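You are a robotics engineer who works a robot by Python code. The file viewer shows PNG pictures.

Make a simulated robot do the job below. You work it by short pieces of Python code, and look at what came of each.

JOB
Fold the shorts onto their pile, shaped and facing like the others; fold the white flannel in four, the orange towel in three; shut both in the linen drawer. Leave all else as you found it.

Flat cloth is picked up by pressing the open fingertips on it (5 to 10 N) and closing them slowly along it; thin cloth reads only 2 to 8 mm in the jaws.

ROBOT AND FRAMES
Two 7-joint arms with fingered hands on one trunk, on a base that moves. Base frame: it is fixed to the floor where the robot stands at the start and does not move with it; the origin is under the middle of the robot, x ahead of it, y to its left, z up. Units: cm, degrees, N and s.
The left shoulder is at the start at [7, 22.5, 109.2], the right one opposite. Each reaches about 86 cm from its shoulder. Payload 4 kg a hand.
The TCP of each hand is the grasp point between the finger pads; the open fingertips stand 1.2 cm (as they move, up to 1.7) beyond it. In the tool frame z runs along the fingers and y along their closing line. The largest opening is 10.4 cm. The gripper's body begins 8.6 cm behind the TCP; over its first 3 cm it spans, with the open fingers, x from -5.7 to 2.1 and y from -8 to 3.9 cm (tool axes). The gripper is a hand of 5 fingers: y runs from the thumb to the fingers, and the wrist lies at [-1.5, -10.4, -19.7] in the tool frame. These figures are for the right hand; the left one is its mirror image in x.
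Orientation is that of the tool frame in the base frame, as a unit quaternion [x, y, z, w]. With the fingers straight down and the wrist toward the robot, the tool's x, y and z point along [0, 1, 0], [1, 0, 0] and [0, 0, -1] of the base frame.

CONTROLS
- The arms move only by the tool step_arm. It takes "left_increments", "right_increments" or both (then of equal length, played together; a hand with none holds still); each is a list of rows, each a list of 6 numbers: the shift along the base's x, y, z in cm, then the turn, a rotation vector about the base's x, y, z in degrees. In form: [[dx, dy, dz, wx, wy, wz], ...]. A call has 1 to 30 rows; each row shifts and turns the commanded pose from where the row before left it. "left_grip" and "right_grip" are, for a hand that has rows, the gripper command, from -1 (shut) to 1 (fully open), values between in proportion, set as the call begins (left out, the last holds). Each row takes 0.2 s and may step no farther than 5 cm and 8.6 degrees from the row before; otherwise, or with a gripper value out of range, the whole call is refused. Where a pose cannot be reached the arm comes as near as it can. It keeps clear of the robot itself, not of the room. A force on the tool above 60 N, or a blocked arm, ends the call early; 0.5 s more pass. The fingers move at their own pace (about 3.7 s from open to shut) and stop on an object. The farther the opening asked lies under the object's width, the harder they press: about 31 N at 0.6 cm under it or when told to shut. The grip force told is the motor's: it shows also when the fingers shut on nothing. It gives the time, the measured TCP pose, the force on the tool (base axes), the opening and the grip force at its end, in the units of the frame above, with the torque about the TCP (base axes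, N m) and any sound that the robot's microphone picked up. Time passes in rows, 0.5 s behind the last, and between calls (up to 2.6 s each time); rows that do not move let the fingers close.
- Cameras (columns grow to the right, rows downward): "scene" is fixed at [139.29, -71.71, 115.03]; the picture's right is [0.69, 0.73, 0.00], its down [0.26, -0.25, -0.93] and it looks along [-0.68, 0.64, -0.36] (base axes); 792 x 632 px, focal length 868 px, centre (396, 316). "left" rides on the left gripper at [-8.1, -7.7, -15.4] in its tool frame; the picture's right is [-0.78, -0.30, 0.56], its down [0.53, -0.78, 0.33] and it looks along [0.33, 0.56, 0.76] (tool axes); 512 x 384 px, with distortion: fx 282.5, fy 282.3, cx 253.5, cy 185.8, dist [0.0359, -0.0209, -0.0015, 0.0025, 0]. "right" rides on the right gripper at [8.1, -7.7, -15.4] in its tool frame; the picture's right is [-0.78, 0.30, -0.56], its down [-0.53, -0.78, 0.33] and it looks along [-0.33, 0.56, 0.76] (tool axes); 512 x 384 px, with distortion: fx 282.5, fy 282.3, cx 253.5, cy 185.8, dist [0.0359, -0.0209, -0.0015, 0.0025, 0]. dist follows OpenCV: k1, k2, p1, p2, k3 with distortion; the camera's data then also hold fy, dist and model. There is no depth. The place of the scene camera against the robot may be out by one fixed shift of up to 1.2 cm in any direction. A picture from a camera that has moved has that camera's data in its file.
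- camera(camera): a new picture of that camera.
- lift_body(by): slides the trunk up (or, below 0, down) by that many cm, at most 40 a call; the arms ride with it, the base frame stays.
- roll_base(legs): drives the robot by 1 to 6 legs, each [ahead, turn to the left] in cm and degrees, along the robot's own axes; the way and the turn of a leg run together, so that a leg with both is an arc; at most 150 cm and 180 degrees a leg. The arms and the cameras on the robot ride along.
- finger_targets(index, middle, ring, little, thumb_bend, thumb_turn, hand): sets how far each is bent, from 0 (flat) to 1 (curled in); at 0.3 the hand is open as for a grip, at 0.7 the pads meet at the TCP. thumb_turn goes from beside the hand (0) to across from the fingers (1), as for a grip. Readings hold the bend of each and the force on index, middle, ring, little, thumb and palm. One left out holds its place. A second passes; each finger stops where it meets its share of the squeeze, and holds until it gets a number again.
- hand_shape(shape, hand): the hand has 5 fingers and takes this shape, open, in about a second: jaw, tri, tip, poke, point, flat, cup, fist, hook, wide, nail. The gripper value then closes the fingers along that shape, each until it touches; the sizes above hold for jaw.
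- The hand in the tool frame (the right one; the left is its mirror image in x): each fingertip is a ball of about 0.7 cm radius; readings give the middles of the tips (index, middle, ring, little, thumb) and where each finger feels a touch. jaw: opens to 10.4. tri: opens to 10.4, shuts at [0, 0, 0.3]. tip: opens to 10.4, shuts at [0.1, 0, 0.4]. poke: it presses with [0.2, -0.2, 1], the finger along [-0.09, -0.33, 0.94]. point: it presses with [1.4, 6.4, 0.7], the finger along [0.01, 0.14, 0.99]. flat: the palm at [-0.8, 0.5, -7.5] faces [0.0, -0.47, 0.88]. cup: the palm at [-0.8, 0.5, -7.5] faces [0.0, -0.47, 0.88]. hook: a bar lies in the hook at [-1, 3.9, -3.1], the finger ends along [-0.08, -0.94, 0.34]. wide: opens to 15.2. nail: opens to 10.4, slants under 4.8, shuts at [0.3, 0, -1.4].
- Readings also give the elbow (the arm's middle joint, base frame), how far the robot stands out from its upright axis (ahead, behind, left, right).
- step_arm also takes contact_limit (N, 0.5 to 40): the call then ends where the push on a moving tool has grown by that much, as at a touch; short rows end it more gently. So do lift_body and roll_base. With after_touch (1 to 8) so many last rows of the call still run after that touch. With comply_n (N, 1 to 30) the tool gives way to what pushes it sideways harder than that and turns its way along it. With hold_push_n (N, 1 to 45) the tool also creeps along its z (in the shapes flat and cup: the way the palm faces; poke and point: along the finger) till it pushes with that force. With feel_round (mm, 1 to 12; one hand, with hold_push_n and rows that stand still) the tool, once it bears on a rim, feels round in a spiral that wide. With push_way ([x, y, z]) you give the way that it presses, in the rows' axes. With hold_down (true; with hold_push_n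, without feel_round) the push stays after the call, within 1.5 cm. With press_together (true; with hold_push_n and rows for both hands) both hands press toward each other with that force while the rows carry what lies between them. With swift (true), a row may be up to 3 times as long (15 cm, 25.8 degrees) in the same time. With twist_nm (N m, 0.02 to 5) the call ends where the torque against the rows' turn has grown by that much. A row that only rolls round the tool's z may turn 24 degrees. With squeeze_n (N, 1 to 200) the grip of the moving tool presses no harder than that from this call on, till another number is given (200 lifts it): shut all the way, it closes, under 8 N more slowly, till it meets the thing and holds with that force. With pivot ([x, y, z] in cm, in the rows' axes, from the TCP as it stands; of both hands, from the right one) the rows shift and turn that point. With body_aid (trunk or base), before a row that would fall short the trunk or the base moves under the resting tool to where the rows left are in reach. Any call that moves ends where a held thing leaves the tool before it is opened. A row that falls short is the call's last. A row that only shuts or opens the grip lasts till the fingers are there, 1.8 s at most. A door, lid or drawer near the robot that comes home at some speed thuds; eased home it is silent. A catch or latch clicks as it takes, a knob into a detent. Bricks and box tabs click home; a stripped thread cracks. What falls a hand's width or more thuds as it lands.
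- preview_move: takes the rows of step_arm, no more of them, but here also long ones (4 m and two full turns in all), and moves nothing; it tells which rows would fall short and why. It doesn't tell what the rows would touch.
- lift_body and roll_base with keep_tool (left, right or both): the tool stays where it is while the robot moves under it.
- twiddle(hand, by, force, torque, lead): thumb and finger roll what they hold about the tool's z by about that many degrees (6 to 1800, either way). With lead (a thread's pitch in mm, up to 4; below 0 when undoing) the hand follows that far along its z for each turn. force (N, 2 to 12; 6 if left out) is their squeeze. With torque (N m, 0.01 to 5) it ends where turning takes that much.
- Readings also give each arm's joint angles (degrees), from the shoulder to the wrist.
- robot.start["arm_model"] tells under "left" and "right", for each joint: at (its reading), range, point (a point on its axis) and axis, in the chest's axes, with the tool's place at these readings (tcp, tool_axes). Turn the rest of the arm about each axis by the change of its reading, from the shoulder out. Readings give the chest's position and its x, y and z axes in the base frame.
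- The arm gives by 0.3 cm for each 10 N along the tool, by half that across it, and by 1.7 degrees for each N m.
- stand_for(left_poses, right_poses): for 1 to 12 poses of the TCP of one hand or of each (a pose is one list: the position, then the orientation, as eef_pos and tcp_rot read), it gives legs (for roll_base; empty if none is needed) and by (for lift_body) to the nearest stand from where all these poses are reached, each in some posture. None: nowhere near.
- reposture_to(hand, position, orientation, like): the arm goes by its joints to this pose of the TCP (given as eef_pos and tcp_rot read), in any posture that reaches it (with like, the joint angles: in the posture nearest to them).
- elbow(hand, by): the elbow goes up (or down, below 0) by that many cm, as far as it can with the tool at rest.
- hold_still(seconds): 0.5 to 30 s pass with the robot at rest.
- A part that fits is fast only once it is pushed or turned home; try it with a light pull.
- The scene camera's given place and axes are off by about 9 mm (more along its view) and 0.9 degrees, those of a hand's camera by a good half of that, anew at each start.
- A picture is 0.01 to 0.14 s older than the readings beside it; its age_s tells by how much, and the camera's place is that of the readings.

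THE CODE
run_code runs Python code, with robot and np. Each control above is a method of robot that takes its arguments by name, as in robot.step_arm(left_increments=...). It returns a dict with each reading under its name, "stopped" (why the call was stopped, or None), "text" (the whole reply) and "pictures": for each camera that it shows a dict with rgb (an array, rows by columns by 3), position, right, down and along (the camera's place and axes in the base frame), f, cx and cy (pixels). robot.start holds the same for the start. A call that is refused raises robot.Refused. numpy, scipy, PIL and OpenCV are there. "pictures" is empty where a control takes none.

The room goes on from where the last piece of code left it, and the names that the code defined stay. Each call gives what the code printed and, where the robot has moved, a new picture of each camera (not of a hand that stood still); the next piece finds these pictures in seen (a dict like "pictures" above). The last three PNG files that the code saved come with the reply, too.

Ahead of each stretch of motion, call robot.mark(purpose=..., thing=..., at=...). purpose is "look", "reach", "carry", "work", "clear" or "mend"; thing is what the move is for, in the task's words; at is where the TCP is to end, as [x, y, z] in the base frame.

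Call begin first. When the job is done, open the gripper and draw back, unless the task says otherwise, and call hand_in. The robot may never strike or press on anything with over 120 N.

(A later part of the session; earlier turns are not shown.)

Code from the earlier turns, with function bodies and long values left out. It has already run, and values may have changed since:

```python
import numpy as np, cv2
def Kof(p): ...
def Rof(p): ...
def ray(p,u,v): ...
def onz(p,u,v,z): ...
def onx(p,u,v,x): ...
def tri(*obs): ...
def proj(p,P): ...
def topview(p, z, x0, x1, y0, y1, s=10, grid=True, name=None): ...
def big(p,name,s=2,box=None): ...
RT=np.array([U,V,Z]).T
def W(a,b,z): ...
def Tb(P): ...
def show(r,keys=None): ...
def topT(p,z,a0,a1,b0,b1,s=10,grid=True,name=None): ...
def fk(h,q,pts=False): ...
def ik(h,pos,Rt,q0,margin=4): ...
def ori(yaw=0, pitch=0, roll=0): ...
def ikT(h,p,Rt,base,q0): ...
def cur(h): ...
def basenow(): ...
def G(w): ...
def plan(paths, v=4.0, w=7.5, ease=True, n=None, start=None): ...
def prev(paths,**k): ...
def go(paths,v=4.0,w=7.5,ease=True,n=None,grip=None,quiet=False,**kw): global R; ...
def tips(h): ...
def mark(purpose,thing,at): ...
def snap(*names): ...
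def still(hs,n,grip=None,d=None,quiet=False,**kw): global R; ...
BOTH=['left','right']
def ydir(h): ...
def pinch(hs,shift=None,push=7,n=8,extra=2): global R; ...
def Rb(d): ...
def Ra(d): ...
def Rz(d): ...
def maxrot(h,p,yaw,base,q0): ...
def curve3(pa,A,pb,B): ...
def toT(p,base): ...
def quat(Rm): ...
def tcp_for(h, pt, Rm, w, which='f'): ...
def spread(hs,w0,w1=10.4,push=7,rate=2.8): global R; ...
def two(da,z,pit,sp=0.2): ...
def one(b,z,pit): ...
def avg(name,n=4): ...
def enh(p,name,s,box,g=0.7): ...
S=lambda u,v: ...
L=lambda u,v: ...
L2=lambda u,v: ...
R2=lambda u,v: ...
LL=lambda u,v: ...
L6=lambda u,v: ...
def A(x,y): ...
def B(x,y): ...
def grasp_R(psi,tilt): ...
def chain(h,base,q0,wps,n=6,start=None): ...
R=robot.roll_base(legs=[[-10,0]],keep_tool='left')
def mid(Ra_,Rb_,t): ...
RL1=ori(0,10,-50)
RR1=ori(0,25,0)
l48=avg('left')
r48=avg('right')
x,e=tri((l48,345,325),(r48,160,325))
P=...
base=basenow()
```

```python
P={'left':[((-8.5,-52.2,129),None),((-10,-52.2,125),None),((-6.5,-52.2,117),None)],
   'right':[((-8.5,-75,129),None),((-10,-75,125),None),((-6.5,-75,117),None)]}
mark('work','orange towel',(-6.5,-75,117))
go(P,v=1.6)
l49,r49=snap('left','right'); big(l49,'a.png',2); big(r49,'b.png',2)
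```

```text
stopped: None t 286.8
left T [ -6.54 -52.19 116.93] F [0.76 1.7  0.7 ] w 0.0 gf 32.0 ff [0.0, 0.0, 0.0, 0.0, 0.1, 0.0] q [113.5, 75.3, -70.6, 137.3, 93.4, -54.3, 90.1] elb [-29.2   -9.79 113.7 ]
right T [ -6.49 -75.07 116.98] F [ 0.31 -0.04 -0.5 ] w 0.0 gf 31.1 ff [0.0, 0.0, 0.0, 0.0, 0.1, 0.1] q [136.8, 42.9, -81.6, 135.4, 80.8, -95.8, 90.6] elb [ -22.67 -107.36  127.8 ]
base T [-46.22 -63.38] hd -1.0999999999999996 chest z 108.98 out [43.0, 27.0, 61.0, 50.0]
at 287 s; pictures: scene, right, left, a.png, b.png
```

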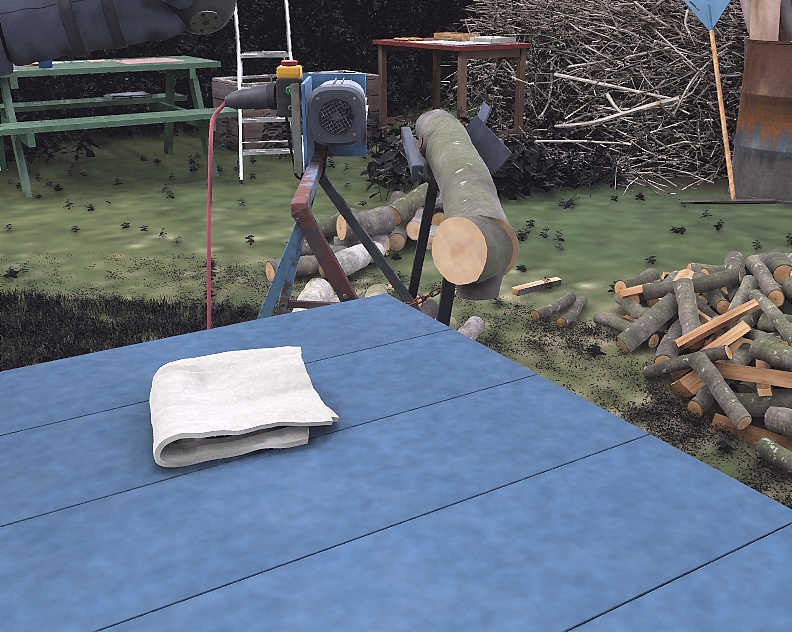

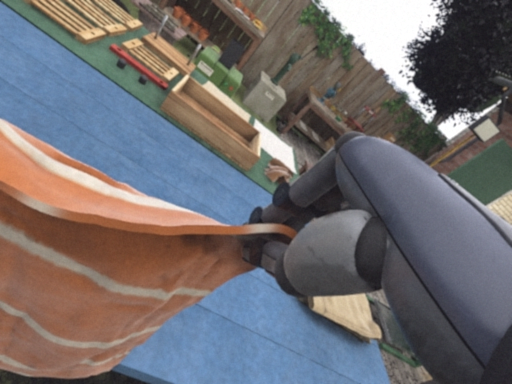

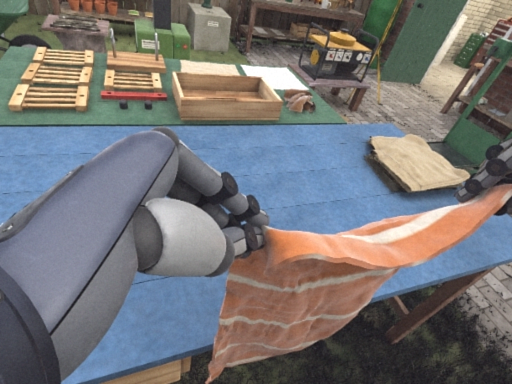

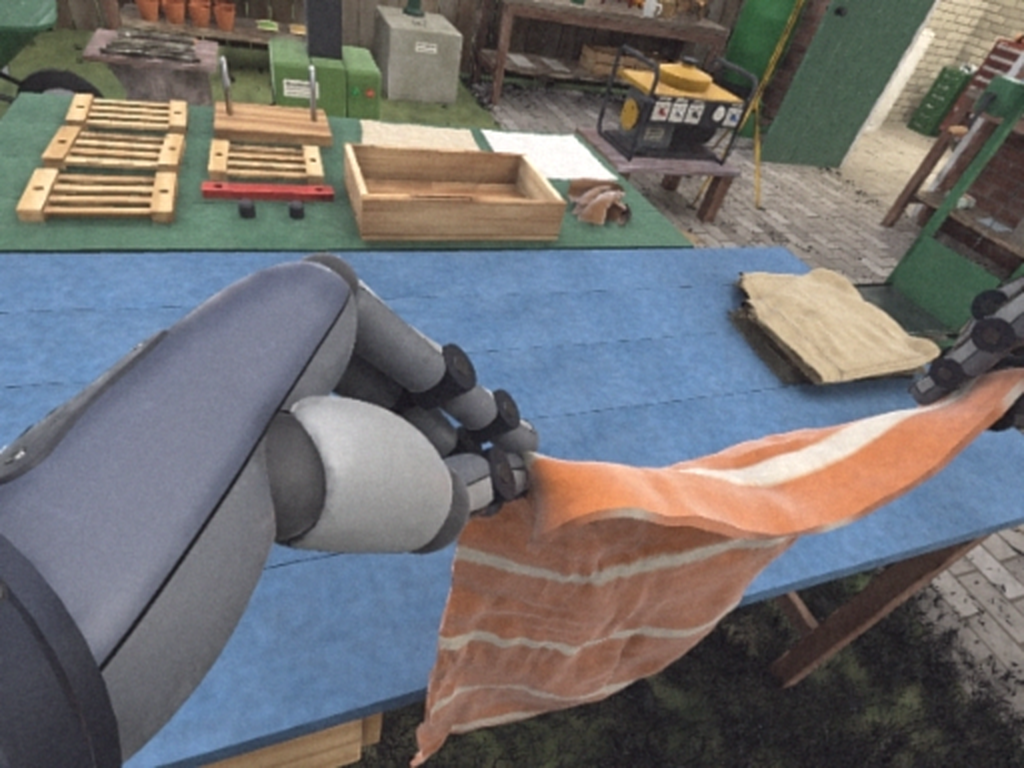

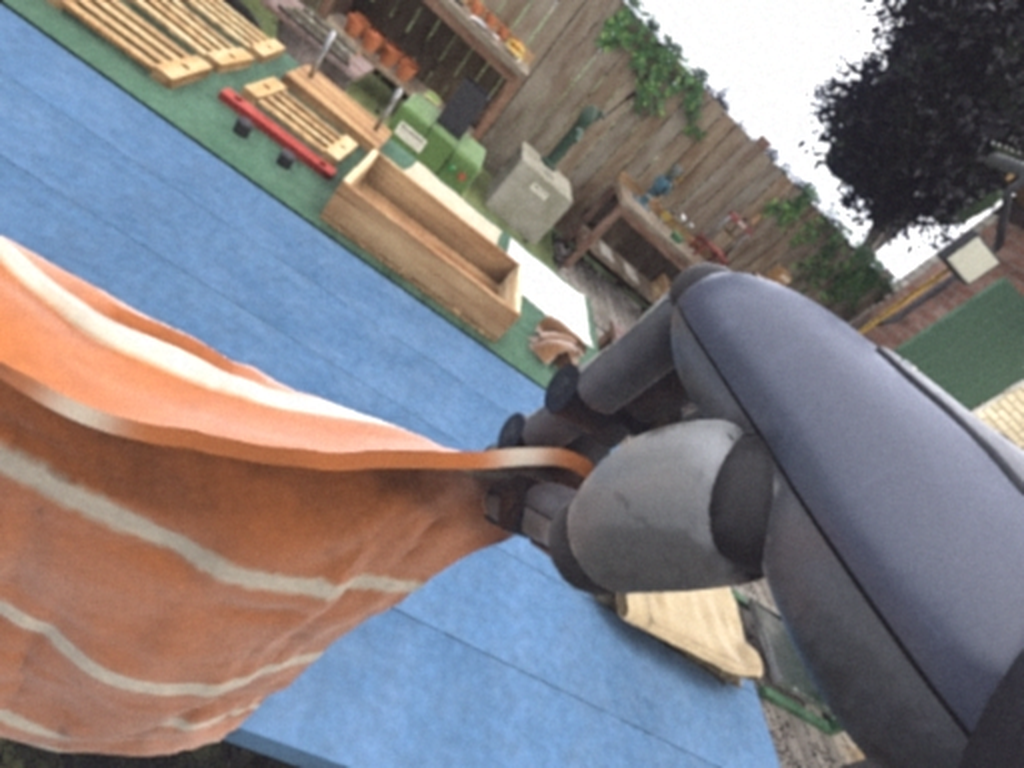

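```python
RL2=ori(0,0,-50); RR2=ori(0,10,0)
P={'left':[((5,-52,112),mid(RL1,RL2,.4)),((19,-52,104),RL2)],
   'right':[((5,-75.2,112),mid(RR1,RR2,.4)),((19,-75.3,104),RR2)]}
r=prev(P,v=2.2)
if 'every row is in reach' in r['text']:
    mark('work','orange towel',(19,-75.3,104)); go(P,v=2.2)
    l50,r50=snap('left','right'); big(l50,'a.png',2); big(r50,'b.png',2)
```

```text
15 rows: every row is in reach
left fingertips at the last pose, as now bent (base frame): [[76.2, -61.5, 104.2], [75.2, -59.8, 103.0], [75.8, -58.8, 101.9], [76.5, -57.0, 101.6], [75.4, -60.5, 103.8]]
right fingertips at the last pose, as now bent (base frame): [[71.2, -82.6, 103.6], [70.6, -84.3, 103.6], [70.1, -86.0, 104.0], [69.8, -87.4, 105.2], [70.2, -83.1, 103.6]]
stopped: None t 293.0
left T [ 19.   -52.05 104.04] F [ 0.09  1.04 -0.7 ] w 0.0 gf 31.1 ff [0.0, 0.1, 0.1, 0.0, 0.0, 0.0] q [92.4, 50.2, -81.8, 90.0, 97.5, -41.0, 56.2] elb [-15.83 -17.37 110.1 ]
right T [ 18.99 -75.37 103.94] F [-0.55 -0.32 -0.3 ] w 0.0 gf 30.8 ff [0.0, 0.0, 0.0, 0.0, 0.1, 0.0] q [110.6, 31.8, -96.7, 91.7, 65.9, -70.3, 64.6] elb [ -12.52 -102.24  118.9 ]
base T [-46.22 -63.38] hd -1.0999999999999996 chest z 108.89 out [69.0, 27.0, 54.0, 45.0]
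at 293 s; pictures: scene, right, left, a.png, b.png
```

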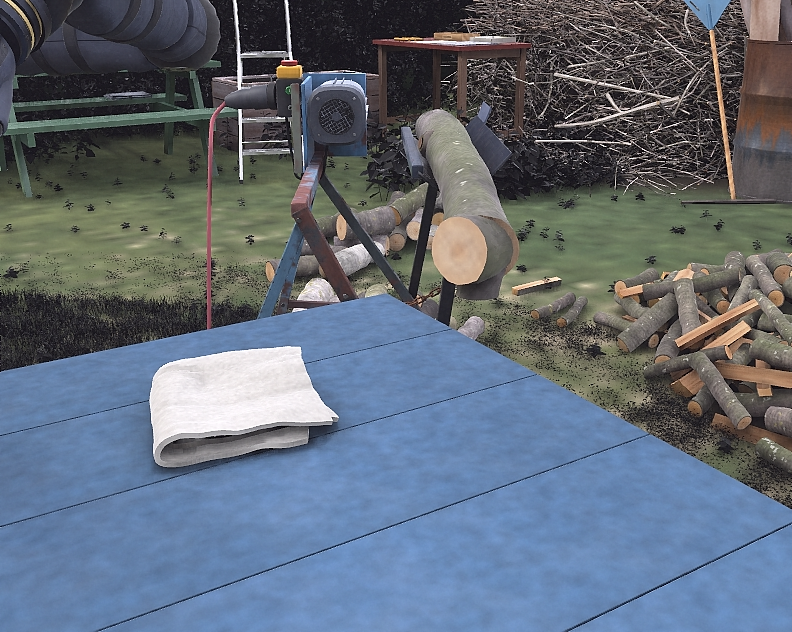

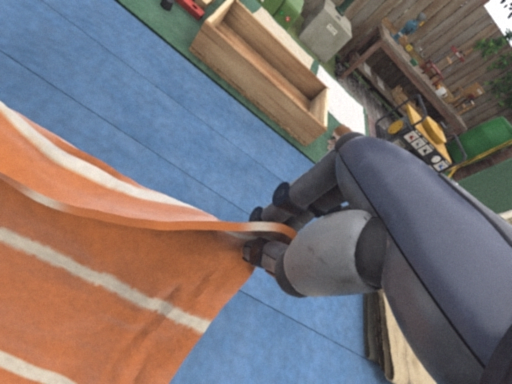

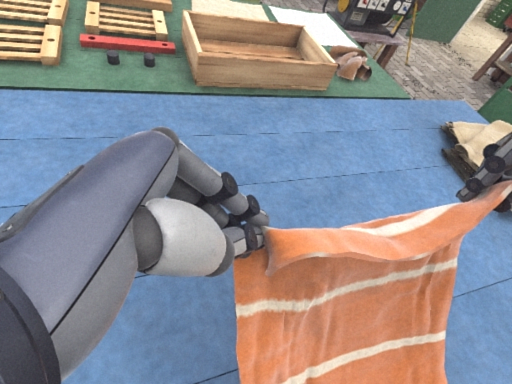

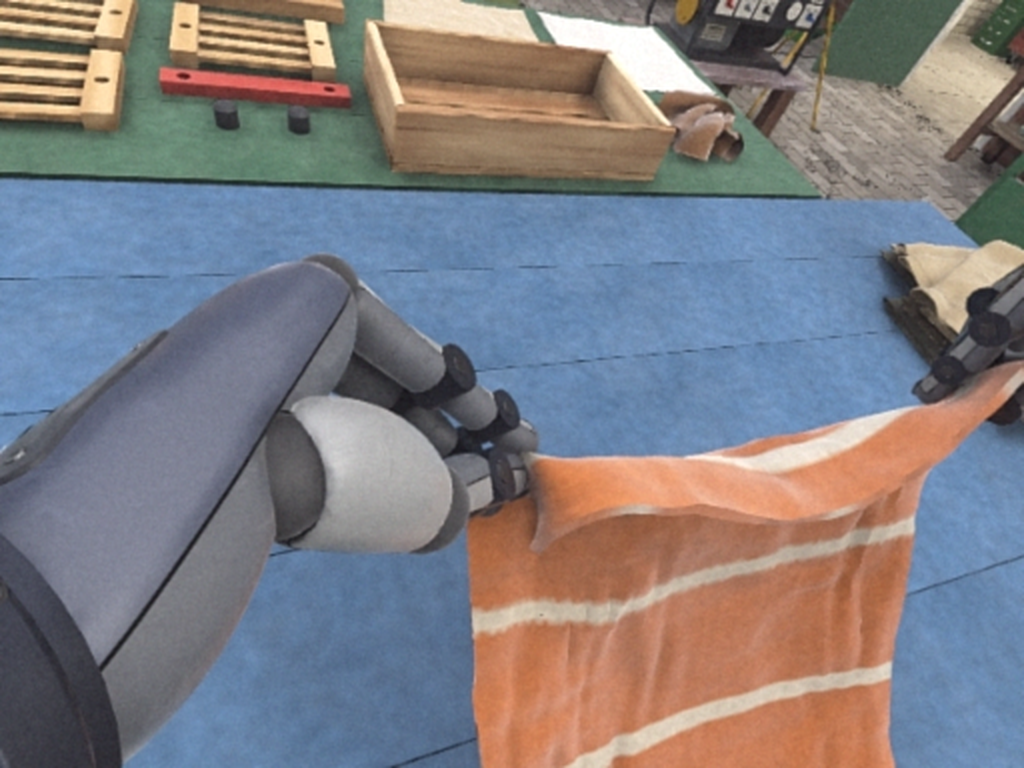

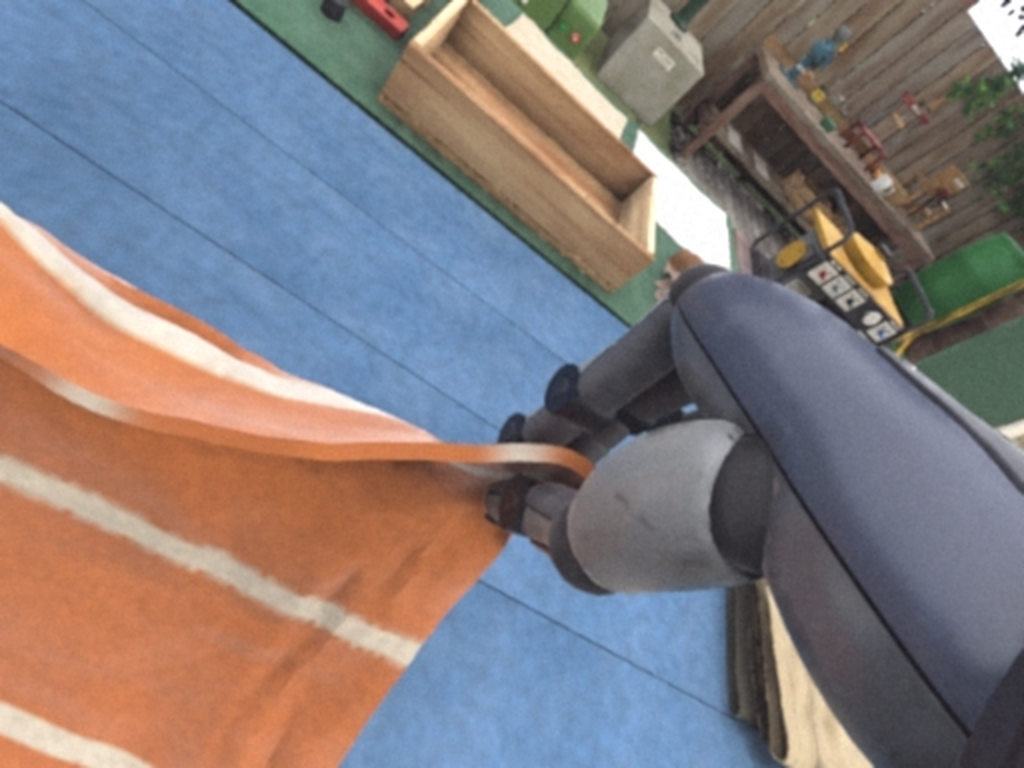

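```python
def stripe_tri(pl,Lpts,pr,Rpts):
    Rpts=np.array(Rpts,float); dense=np.concatenate([np.linspace(Rpts[i],Rpts[i+1],40) for i in range(len(Rpts)-1)])
    for q in Lpts:
        best=min(((tri((pl,q[0]/2,q[1]/2),(pr,d[0]/2,d[1]/2))[1][0],i) for i,d in enumerate(dense)))
        x,e=tri((pl,q[0]/2,q[1]/2),(pr,*(dense[best[1]]/2))); print(q,dense[best[1]].round(0),Tb(x),e)
x,e=tri((l50,914/2,525/2),(r50,413/2,653/2)); print('s2 right end',Tb(x),e)
stripe_tri(l50,[(850,538),(780,555),(720,575)],r50,[(413,653),(320,612),(200,558),(100,512),(0,468)])
stripe_tri(l50,[(850,680),(800,687),(750,700)],r50,[(140,767),(70,740),(0,712)])
def on_b(p,u,v,b):
    o,r=ray(p,u,v); o=Tb(o); r=r@RT; return o+r*(b-o[1])/r[1]
for b in (-77,-78): print('s3 right end',on_b(l50,890/2,672/2,b))
print('s2 left',[on_b(l50,474/2,622/2,b) for b in (-51.5,-52,-52.5)])
```

```text
s2 right end [ 15.6  -77.73  95.95] [0.2, 0.2]
(850, 538) [399. 647.] [ 17.16 -79.6   90.15] [0.0, 0.0]
(780, 555) [305. 605.] [ 17.56 -74.81  88.79] [0.01, 0.01]
(720, 575) [167. 543.] [ 16.91 -67.93  91.07] [0.0, 0.0]
(850, 680) [140. 767.] [ 10.08 -71.06  92.42] [0.11, 0.11]
(800, 687) [140. 767.] [ 10.39 -71.76  87.78] [0.19, 0.19]
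(750, 700) [140. 767.] [ 10.64 -72.71  81.37] [0.13, 0.13]
s3 right end [  9.7  -77.    89.24]
s3 right end [  9.65 -78.    88.27]
s2 left [array([ 16.53, -51.5 ,  97.1 ]), array([ 16.95, -52.  ,  95.22]), array([ 17.38, -52.5 ,  93.34])]
at 293 s; pictures: none, as the robot has not moved
```

```python
RL3=ori(0,12,-50); RR3=ori(0,15,0)
P={'left':[((28,-52,97),mid(RL2,RL3,.5)),((35,-52,91),RL3)],
   'right':[((28,-75.3,97),mid(RR2,RR3,.5)),((35,-75.3,91),RR3)]}
r=prev(P,v=2.0)
if 'every row is in reach' in r['text']:
    mark('work','orange towel',(35,-75.3,91)); go(P,v=2.0)
    l51,r51=snap('left','right'); big(l51,'a.png',2); big(r51,'b.png',2)
```

```text
12 rows: every row is in reach
left fingertips at the last pose, as now bent (base frame): [[91.8, -64.8, 91.3], [91.1, -63.1, 89.9], [91.9, -62.2, 88.9], [92.7, -60.3, 88.6], [91.1, -63.8, 90.7]]
right fingertips at the last pose, as now bent (base frame): [[86.9, -85.9, 90.7], [86.3, -87.6, 90.7], [85.8, -89.2, 91.1], [85.4, -90.7, 92.3], [85.9, -86.4, 90.6]]
stopped: None t 296.7
left T [ 35.   -51.92  90.92] F [0.68 0.66 0.9 ] w 0.0 gf 30.6 ff [0.0, 0.0, 0.0, 0.0, 0.1, 0.0] q [74.0, 21.8, -63.7, 36.4, 115.9, -35.6, -2.6] elb [ -8.33 -31.01 101.1 ]
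right T [ 35.   -75.25  91.07] F [-1.31 -0.58  0.4 ] w 0.0 gf 31.1 ff [0.1, 0.1, 0.1, 0.0, 0.0, 0.0] q [92.1, 13.1, -98.7, 48.0, 59.4, -44.9, 50.6] elb [ -7.09 -92.19 109.8 ]
base T [-46.22 -63.38] hd -1.0999999999999996 chest z 108.87 out [85.0, 27.0, 40.0, 35.0]
at 297 s; pictures: scene, right, left, a.png, b.png
```

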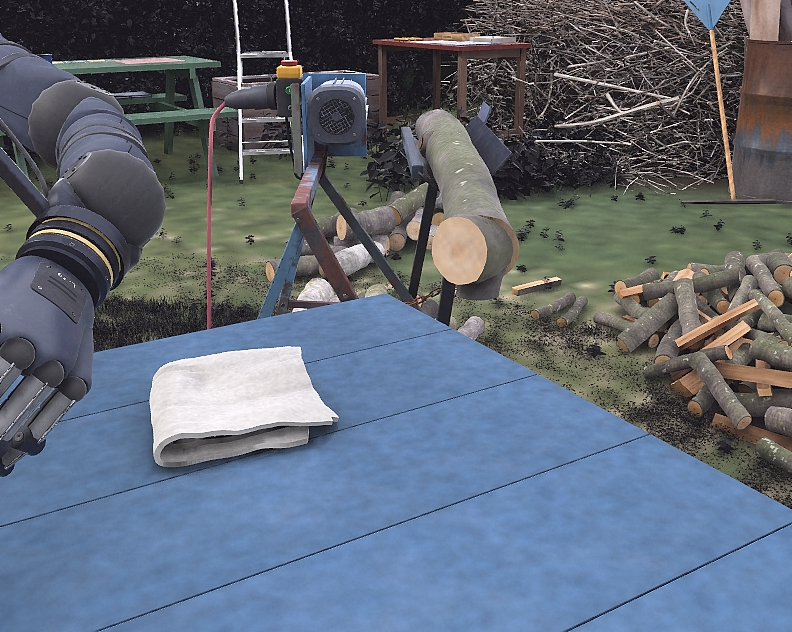

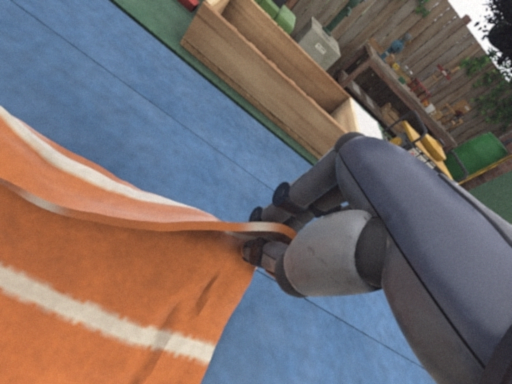

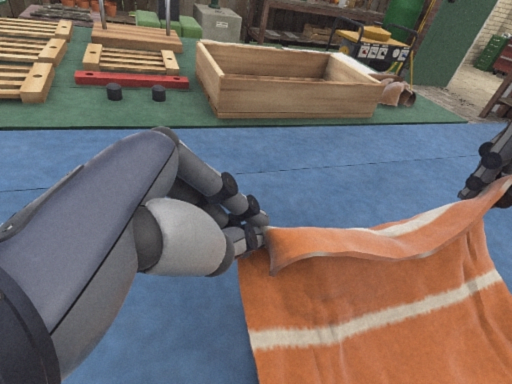

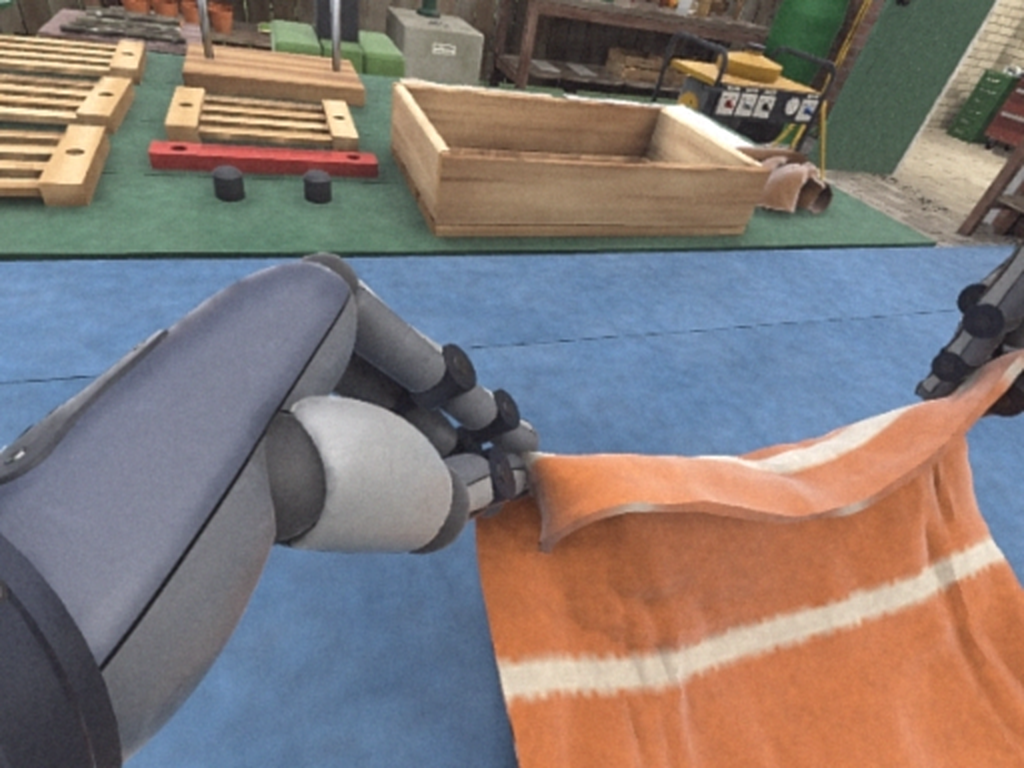

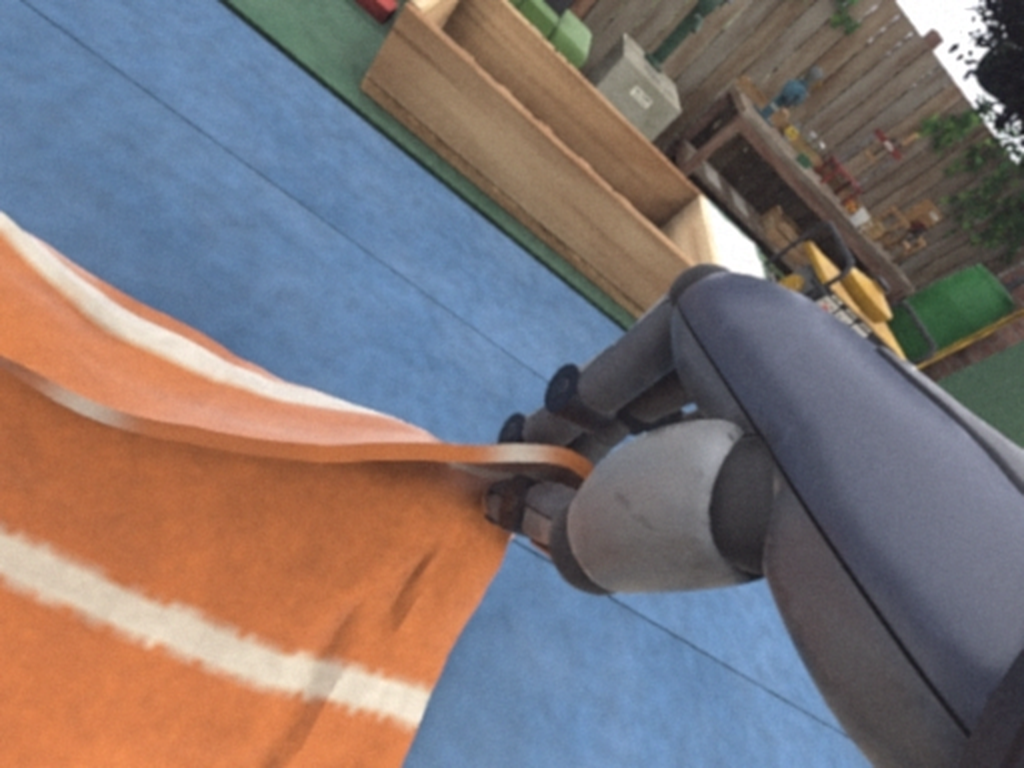

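```python
x,e=tri((l51,998/2,550/2),(r51,424/2,710/2)); print('s2 right end',Tb(x),e)
stripe_tri(l51,[(950,571),(900,595),(850,612),(800,628),(750,642)],r51,[(424,710),(330,682),(250,658),(170,630),(80,592),(0,552)])
print('s2 left',[on_b(l51,503/2,680/2,b) for b in (-51.5,-52,-52.5)])
print([Tb(onz(l51,670/2,668/2,z)) for z in (81,83,85)])
```

```text
s2 right end [ 30.08 -77.62  84.71] [0.27, 0.27]
(950, 571) [424. 710.] [ 31.37 -80.03  80.19] [0.1, 0.1]
(900, 595) [369. 693.] [ 31.82 -78.44  77.7 ] [0.0, 0.0]
(850, 612) [337. 684.] [ 32.89 -78.34  73.83] [0.0, 0.0]
(800, 628) [314. 677.] [ 34.38 -78.76  68.65] [0.0, 0.0]
(750, 642) [307. 675.] [ 37.04 -81.17  59.85] [0.0, 0.0]
s2 left [array([ 31.38, -51.5 ,  84.48]), array([ 31.96, -52.  ,  82.84]), array([ 32.54, -52.5 ,  81.19])]
[array([ 31.06, -59.88,  81.  ]), array([ 30.49, -58.66,  83.  ]), array([ 29.92, -57.45,  85.  ])]
at 297 s; pictures: none, as the robot has not moved
```

```python
RL4=ori(-55,35); RR4=ori(0,40,0)
P={'left':[((29.5,-52,92.3),mid(RL3,RL4,.3)),((23,-52,89.7),mid(RL3,RL4,.7)),((18.3,-52,84.2),RL4)],
   'right':[((29.5,-75.3,92.3),mid(RR3,RR4,.3)),((23,-75.3,89.7),mid(RR3,RR4,.7)),((18.3,-75.3,84.2),RR4)]}
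r=prev(P,v=1.8,w=6)
if 'every row is in reach' in r['text']:
    mark('work','orange towel',(18.3,-75.3,84.2)); go(P,v=1.8,w=6)
    l52,r52=snap('left','right'); big(l52,'a.png',2); big(r52,'b.png',2)
```

```text
13 rows: every row is in reach
left fingertips at the last pose, as now bent (base frame): [[74.6, -61.5, 84.2], [75.8, -59.6, 83.8], [77.4, -59.3, 84.1], [78.6, -58.2, 85.3], [75.0, -60.3, 84.0]]
right fingertips at the last pose, as now bent (base frame): [[70.7, -82.5, 84.1], [70.1, -84.2, 83.9], [69.5, -85.8, 84.2], [68.5, -87.2, 85.2], [69.8, -83.0, 83.6]]
stopped: None t 299.9
left T [ 18.27 -52.08  84.31] F [-0.04 -0.31 -0.1 ] w 0.0 gf 31.4 ff [0.0, 0.0, 0.0, 0.0, 0.0, 0.0] q [52.0, 45.4, -57.6, 86.1, 110.5, -28.6, -49.4] elb [-18.54 -19.07  94.7 ]
right T [ 18.27 -75.24  84.19] F [ 0.67 -0.27  0.6 ] w 0.0 gf 31.2 ff [0.1, 0.1, 0.0, 0.0, 0.0, 0.0] q [81.1, 35.0, -108.7, 106.2, -7.1, -71.1, 107.3] elb [ -12.16 -103.9   103.9 ]
base T [-46.22 -63.38] hd -1.0999999999999996 chest z 108.9 out [69.0, 27.0, 53.0, 47.0]
at 300 s; pictures: scene, right, left, a.png, b.png
```

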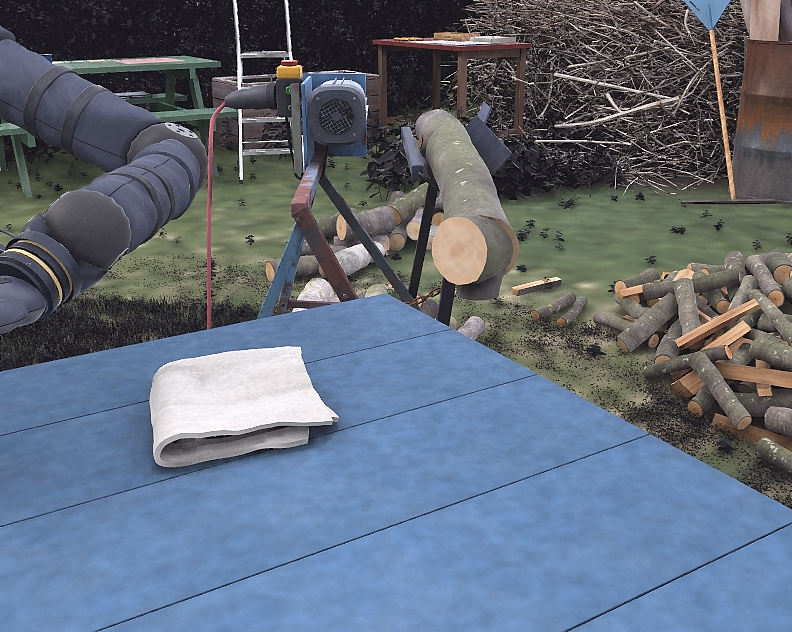

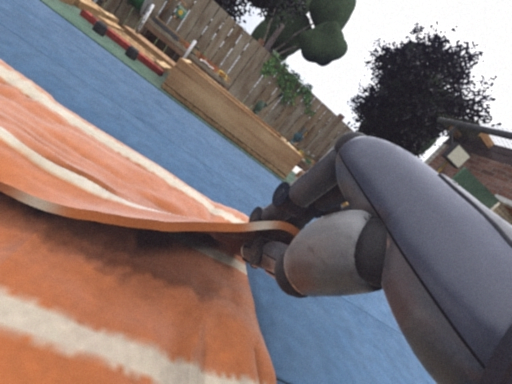

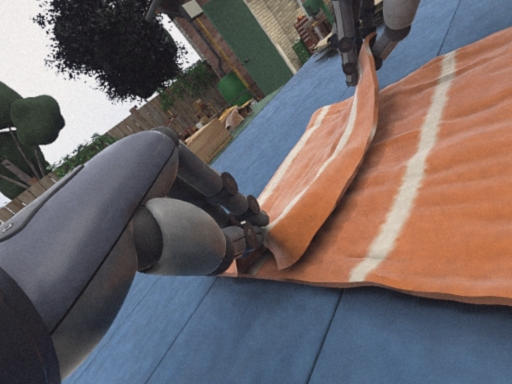

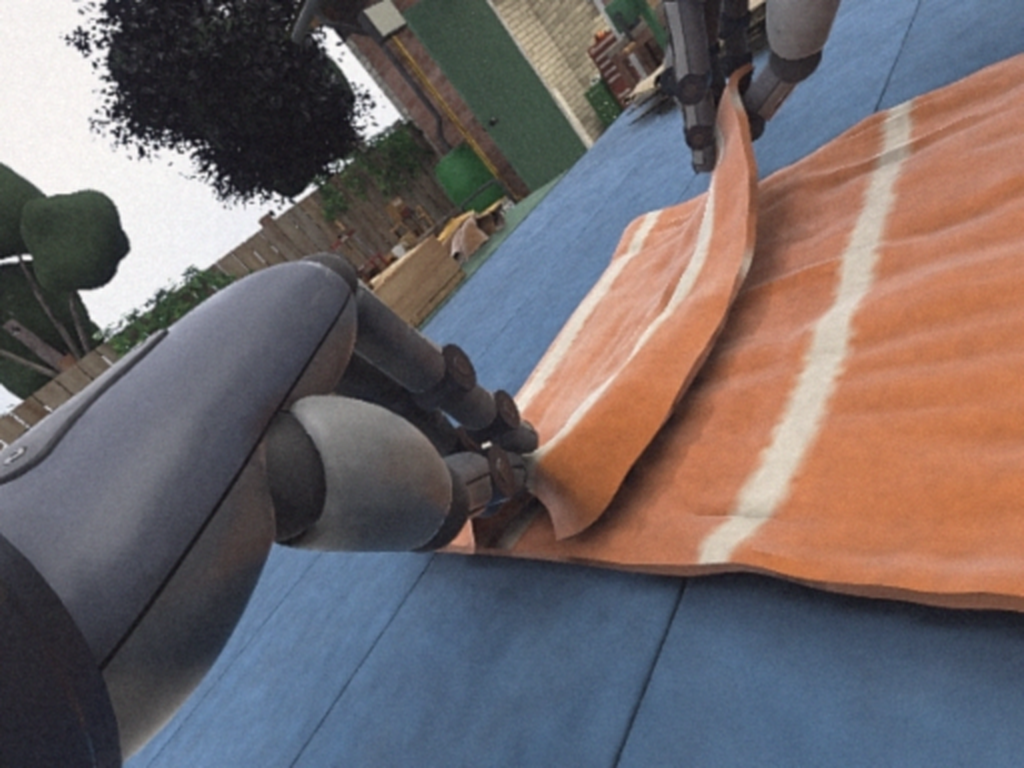

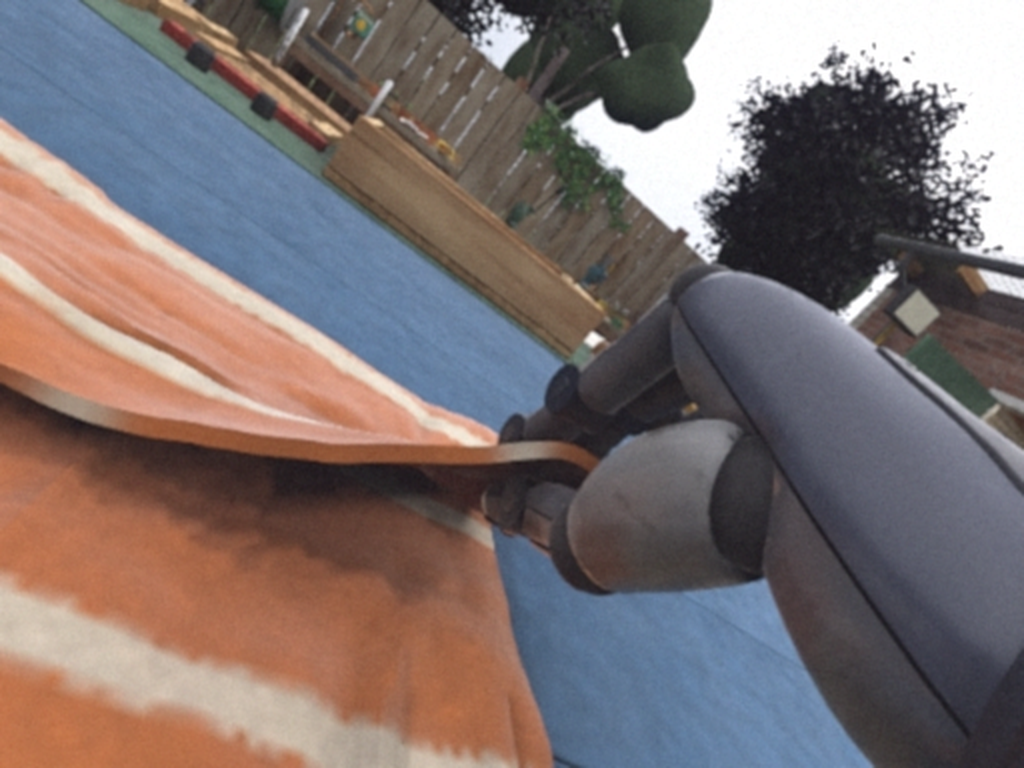

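```python
l52=avg('left',3); r52=avg('right',3)
def Z(p,x,y,z): return Tb(onz(p,x/2,y/2,z)).round(1)
print('stripe4', Z(l52,713,563,80.7),Z(l52,830,350,80.6),Z(l52,900,103,80.6), '| r', Z(r52,0,615,80.6),Z(r52,250,705,80.6),Z(r52,500,765,80.6))
print('stripe3', Z(l52,505,548,80.5), Z(r52,490,535,80.5),Z(r52,400,497,80.5))
print('left edge',[Z(l52,*q,80.5) for q in [(445,550),(520,552),(600,562),(700,568),(850,587),(1020,600)]])
print('right edge',[Z(l52,*q,80.5) for q in [(765,182),(830,143),(900,103),(1020,55)]],[Z(r52,*q,80.5) for q in [(495,545),(510,630),(550,750)]])
print('top stripe2', [Z(l52,652,213,z) for z in (82,83)],[Z(l52,530,390,z) for z in (82,83)],[Z(r52,0,140,z) for z in (82,83)],[Z(r52,470,437,z) for z in (82,83)])
stripe_tri(l52,[(752,250),(735,300),(700,370)],r52,[(590,460),(520,452),(330,457),(150,425),(0,372)])
print('left corner',[on_b(l52,557/2,539/2,b) for b in (-51,-52)])
topT(l52,80.6,-2,36,-84,-46,s=18,name='a.png');
```

```text
stripe4 [ 12.7 -51.9  80.7] [ 11.4 -60.4  80.6] [ 11.9 -80.3  80.6] | r [ 10.8 -65.9  80.6] [ 10.8 -70.4  80.6] [ 11.6 -76.7  80.6]
stripe3 [ 22.3 -51.8  80.5] [ 20.9 -77.7  80.5] [ 20.2 -73.4  80.5]
left edge [array([ 26.6, -51.3,  80.5]), array([ 21.3, -51.7,  80.5]), array([ 17. , -51.6,  80.5]), array([ 13.2, -51.8,  80.5]), array([  9.4, -51.7,  80.5]), array([  6.5, -51.8,  80.5])]
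right edge [array([ 18.7, -78.4,  80.5]), array([ 15.3, -79.7,  80.5]), array([ 12. , -80.6,  80.5]), array([  7.1, -79.3,  80.5])] [array([ 20.5, -77.9,  80.5]), array([ 16.3, -77.9,  80.5]), array([ 12.6, -78.7,  80.5])]
top stripe2 [array([ 26.2, -78.4,  82. ]), array([ 24. , -75.1,  83. ])] [array([ 25.8, -60.3,  82. ]), array([ 23.7, -58.8,  83. ])] [array([ 25.3, -56.2,  82. ]), array([ 22.8, -57.4,  83. ])] [array([ 25., -76.,  82.]), array([ 22.5, -75. ,  83. ])]
(752, 250) [168. 428.] [ 14.95 -66.14  82.33] [0.01, 0.01]
(735, 300) [ 58. 392.] [ 15.42 -63.82  81.54] [0.0, 0.0]
(700, 370) [  0. 372.] [ 17.5  -61.98  79.76] [0.02, 0.02]
left corner [array([ 16.81, -51.  ,  82.53]), array([ 18.84, -52.  ,  81.05])]
at 300 s; pictures: a.png
```

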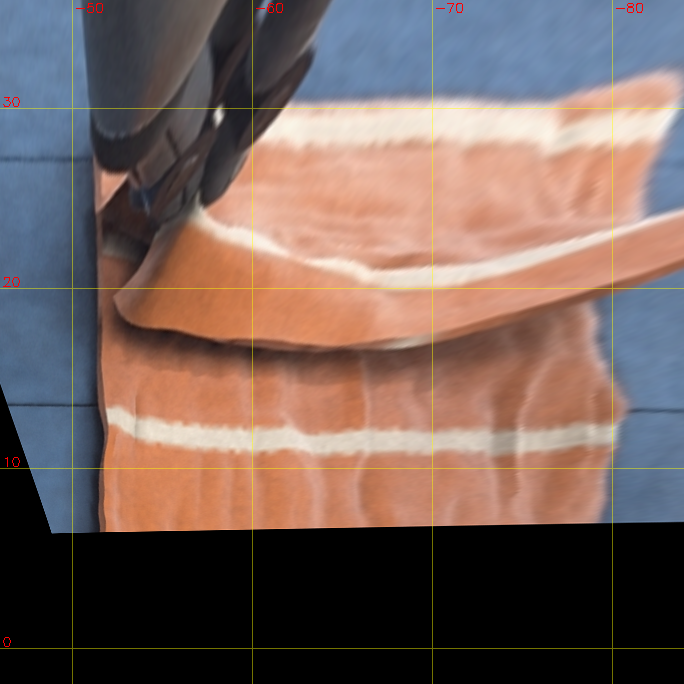

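```python
mark('clear','orange towel',(12,-75.5,85))
still(BOTH,6,grip={'left':3.6,'right':3.6},d={'left':(0,0.2,-0.5),'right':(0,-0.2,-0.5)},quiet=True)
P={'left':[((16.5,-48.8,83.9),None),((13,-48,86),None)],'right':[((14.2,-76.2,83.8),None),((11,-76.3,86),None)]}
go(P,v=1.5,quiet=True)
R=robot.lift_body(by=8); show(R)
l53=avg('left',3); r53=avg('right',3); big(l53,'a.png',2); big(r53,'b.png',2); topT(l53,80.6,-6,36,-84,-46,s=18,name='c.png');
```

```text
Traceback (most recent call last):
  File "code97", line 1, in <module>
    mark('clear','orange towel',(12,-75.5,85))
    ~~~~^^^^^^^^^^^^^^^^^^^^^^^^^^^^^^^^^^^^^^
  File "code11", line 47, in mark
    def mark(purpose,thing,at): robot.mark(purpose=purpose,thing=thing,at=W(*at).tolist())
                                                                          ~^^^^^
  File "code4", line 6, in W
    def W(a,b,z): return T0+a*U+b*V+z*Z
                                    ~^~
TypeError: unsupported operand type(s) for *: 'int' and 'function'
at 300 s; pictures: none, as the robot has not moved
```

```python
Zp=Z; Z=np.array([0,0,1.])
print(W(0,0,80), Tb(W(10,-20,80)))
mark('clear','orange towel',(12,-75.5,85))
still(BOTH,6,grip={'left':3.6,'right':3.6},d={'left':(0,0.2,-0.5),'right':(0,-0.2,-0.5)},quiet=True)
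P={'left':[((16.5,-48.8,83.9),None),((13,-48,86),None)],'right':[((14.2,-76.2,83.8),None),((11,-76.3,86),None)]}
go(P,v=1.5,quiet=True)
R=robot.lift_body(by=8); show(R)
l53=avg('left',3); r53=avg('right',3); big(l53,'a.png',2); big(r53,'b.png',2); topT(l53,80.6,-6,36,-84,-46,s=18,name='c.png');
```

```text
[67.8 -5.6 80. ] [ 10. -20.  80.]
stopped: None t 306.1
left T [ 13.12 -48.01  93.82] F [0.83 0.89 0.9 ] w 3.63 gf 0.0 ff [0.0, 0.1, 0.0, 0.0, 0.1, 0.1] q [47.3, 57.1, -55.3, 98.2, 114.3, -26.9, -49.1] elb [-23.4  -14.48 104.7 ]
right T [ 11.07 -76.35  93.9 ] F [0.71 0.97 0.  ] w 3.65 gf 0.0 ff [0.1, 0.0, 0.0, 0.0, 0.0, 0.0] q [81.2, 41.2, -109.7, 122.6, -9.0, -81.3, 105.8] elb [ -14.31 -106.81  112.3 ]
base T [-46.22 -63.38] hd -1.0999999999999996 chest z 116.93 out [64.0, 27.0, 57.0, 50.0]
at 306 s; pictures: scene, right, left, a.png, b.png, c.png
```

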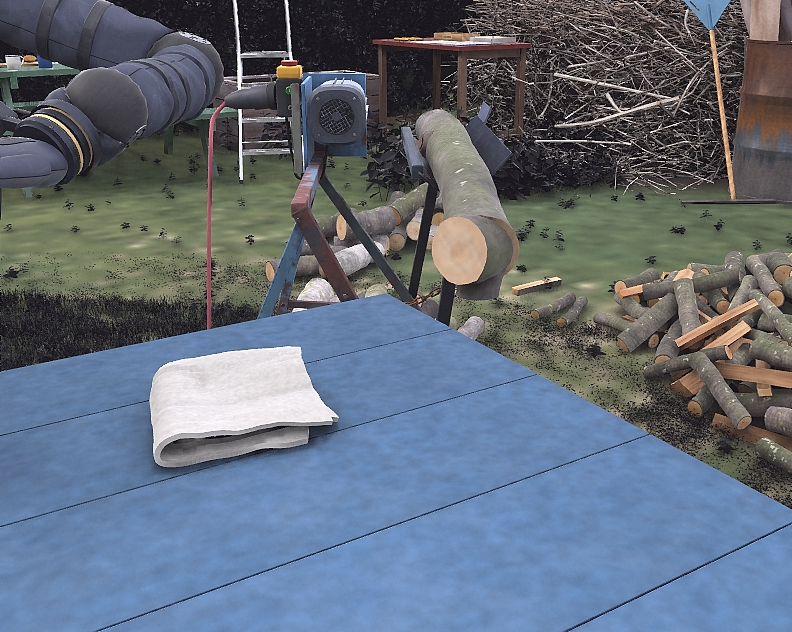

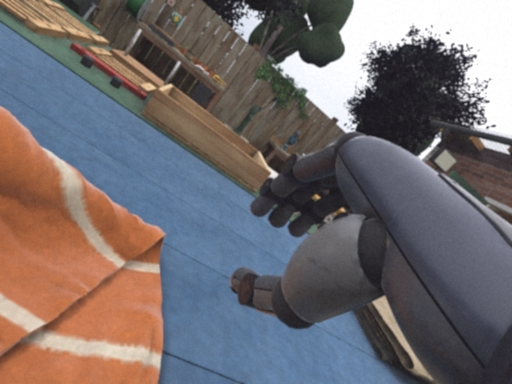

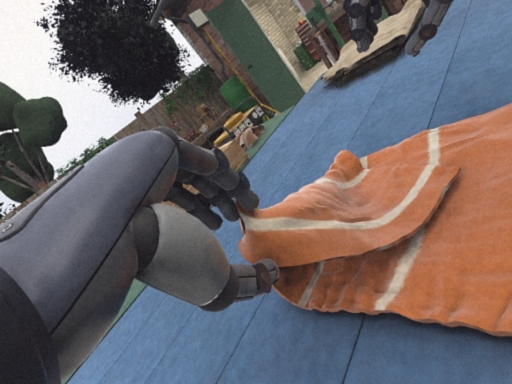

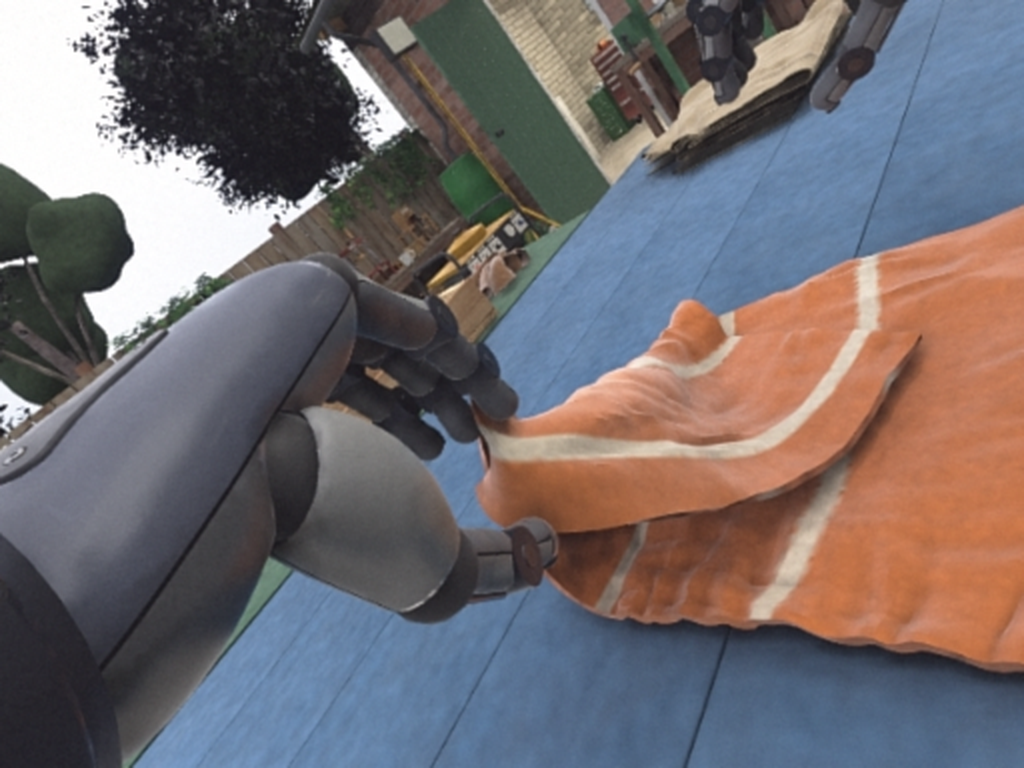

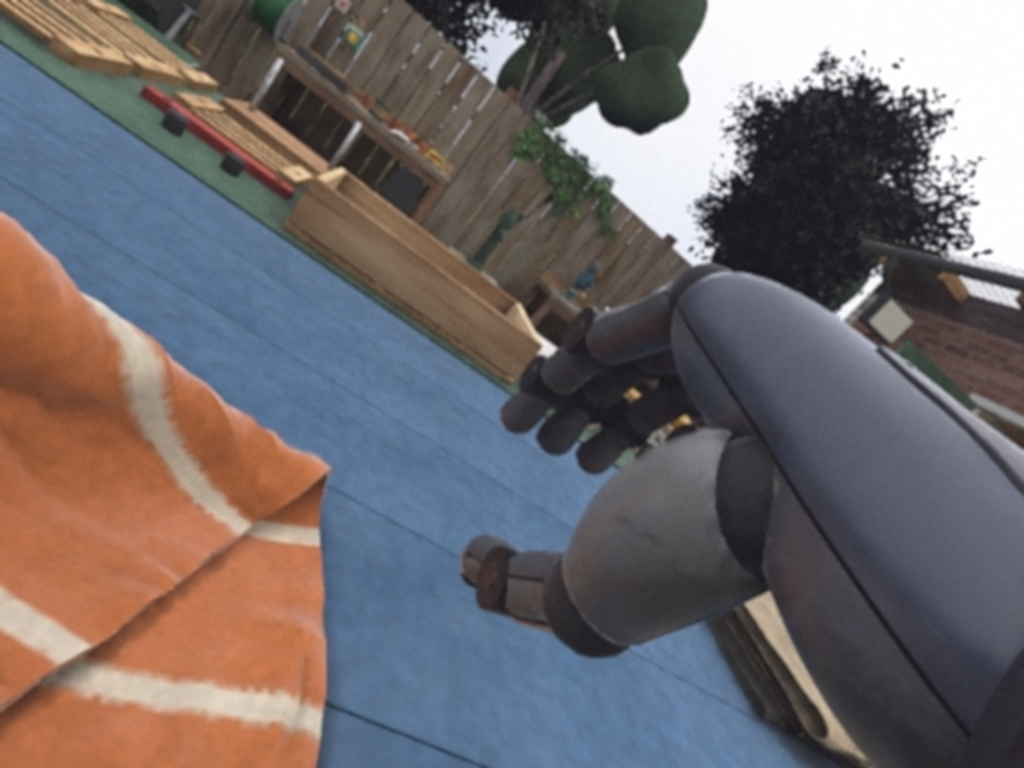

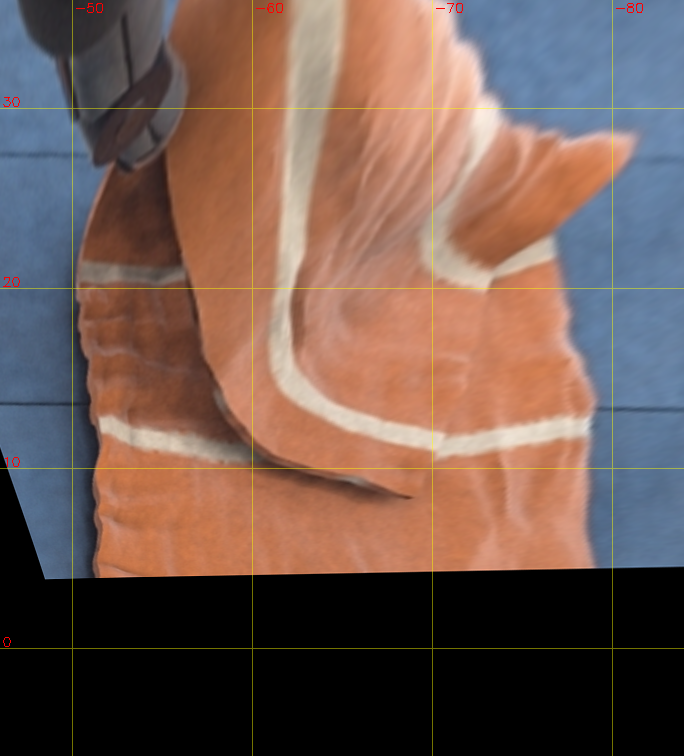

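```python
s53=avg('scene',2)
enh(l53,'a.png',7,(190,150,320,310)); 
print(R['text'])
print(tips('left'))
for t in tips('left'): print(proj(l53,W(*t))[0])
```

```text
time: 306.1
left_eef_pos: [70.65, -55.29, 93.82]
left_tcp_rot: [0.935, 0.189, 0.057, 0.294]
left_ft_force: [1.0, 0.7, 0.9]
left_torque: [0.1, 0.04, -0.14]
left_gripper_width: 3.63
left_finger_force: 0.0
left_shape: jaw
left_bend: [0.56, 0.56, 0.56, 0.56, 0.56, 1.0]
left_finger forces: [0.0, 0.1, 0.0, 0.0, 0.1, 0.1]
left_fingertips: [[-0.64, 2.42, 0.42], [1.17, 2.43, 0.32], [2.81, 2.62, 0.03], [4.3, 2.68, -1.23], [0.04, -2.56, 0.32]]
left_joint angles: [47.3, 57.1, -55.3, 98.2, 114.3, -26.9, -49.1]
left_elbow: [41.9, -14.9, 104.7]
right_eef_pos: [62.75, -82.58, 93.9]
right_tcp_rot: [0.731, 0.59, 0.213, 0.266]
right_ft_force: [0.9, 0.8, 0.0]
right_torque: [-0.04, 0.06, 0.06]
right_gripper_width: 3.65
right_finger_force: 0.0
right_shape: jaw
right_bend: [0.56, 0.56, 0.56, 0.56, 0.56, 1.0]
right_finger forces: [0.1, 0.0, 0.0, 0.0, 0.0, 0.0]
right_fingertips: [[0.47, 2.47, 0.3], [-1.05, 2.59, 0.32], [-2.68, 2.59, 0.07], [-4.27, 2.76, -1.28], [0.0, -2.6, 0.29]]
right_joint angles: [81.2, 41.2, -109.7, 122.6, -9.0, -81.3, 105.8]
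right_elbow: [31.6, -107.1, 112.3]
trunk travel left (down, up): [-66.4, 27.6]
robot x, y, heading: [9.41, -57.98, -13.1]
stands out: [64.0, 27.0, 57.0, 50.0]
chest position: [9.48, -58.07, 116.93]
chest axes: [[0.9744, -0.2246, -0.0006], [0.2246, 0.9744, 0.0], [0.0006, -0.0001, 1.0]]
[[ 13.87 -50.2   94.86]
 [ 15.33 -49.13  94.94]
 [ 16.67 -48.19  95.28]
 [ 17.51 -46.78  96.34]
 [ 12.05 -46.42  92.09]]
[[255.32 204.96]]
[[235.35 217.12]]
[[215.83 224.95]]
[[189.45 230.33]]
[[270.08 275.55]]
at 306 s; pictures: a.png
```

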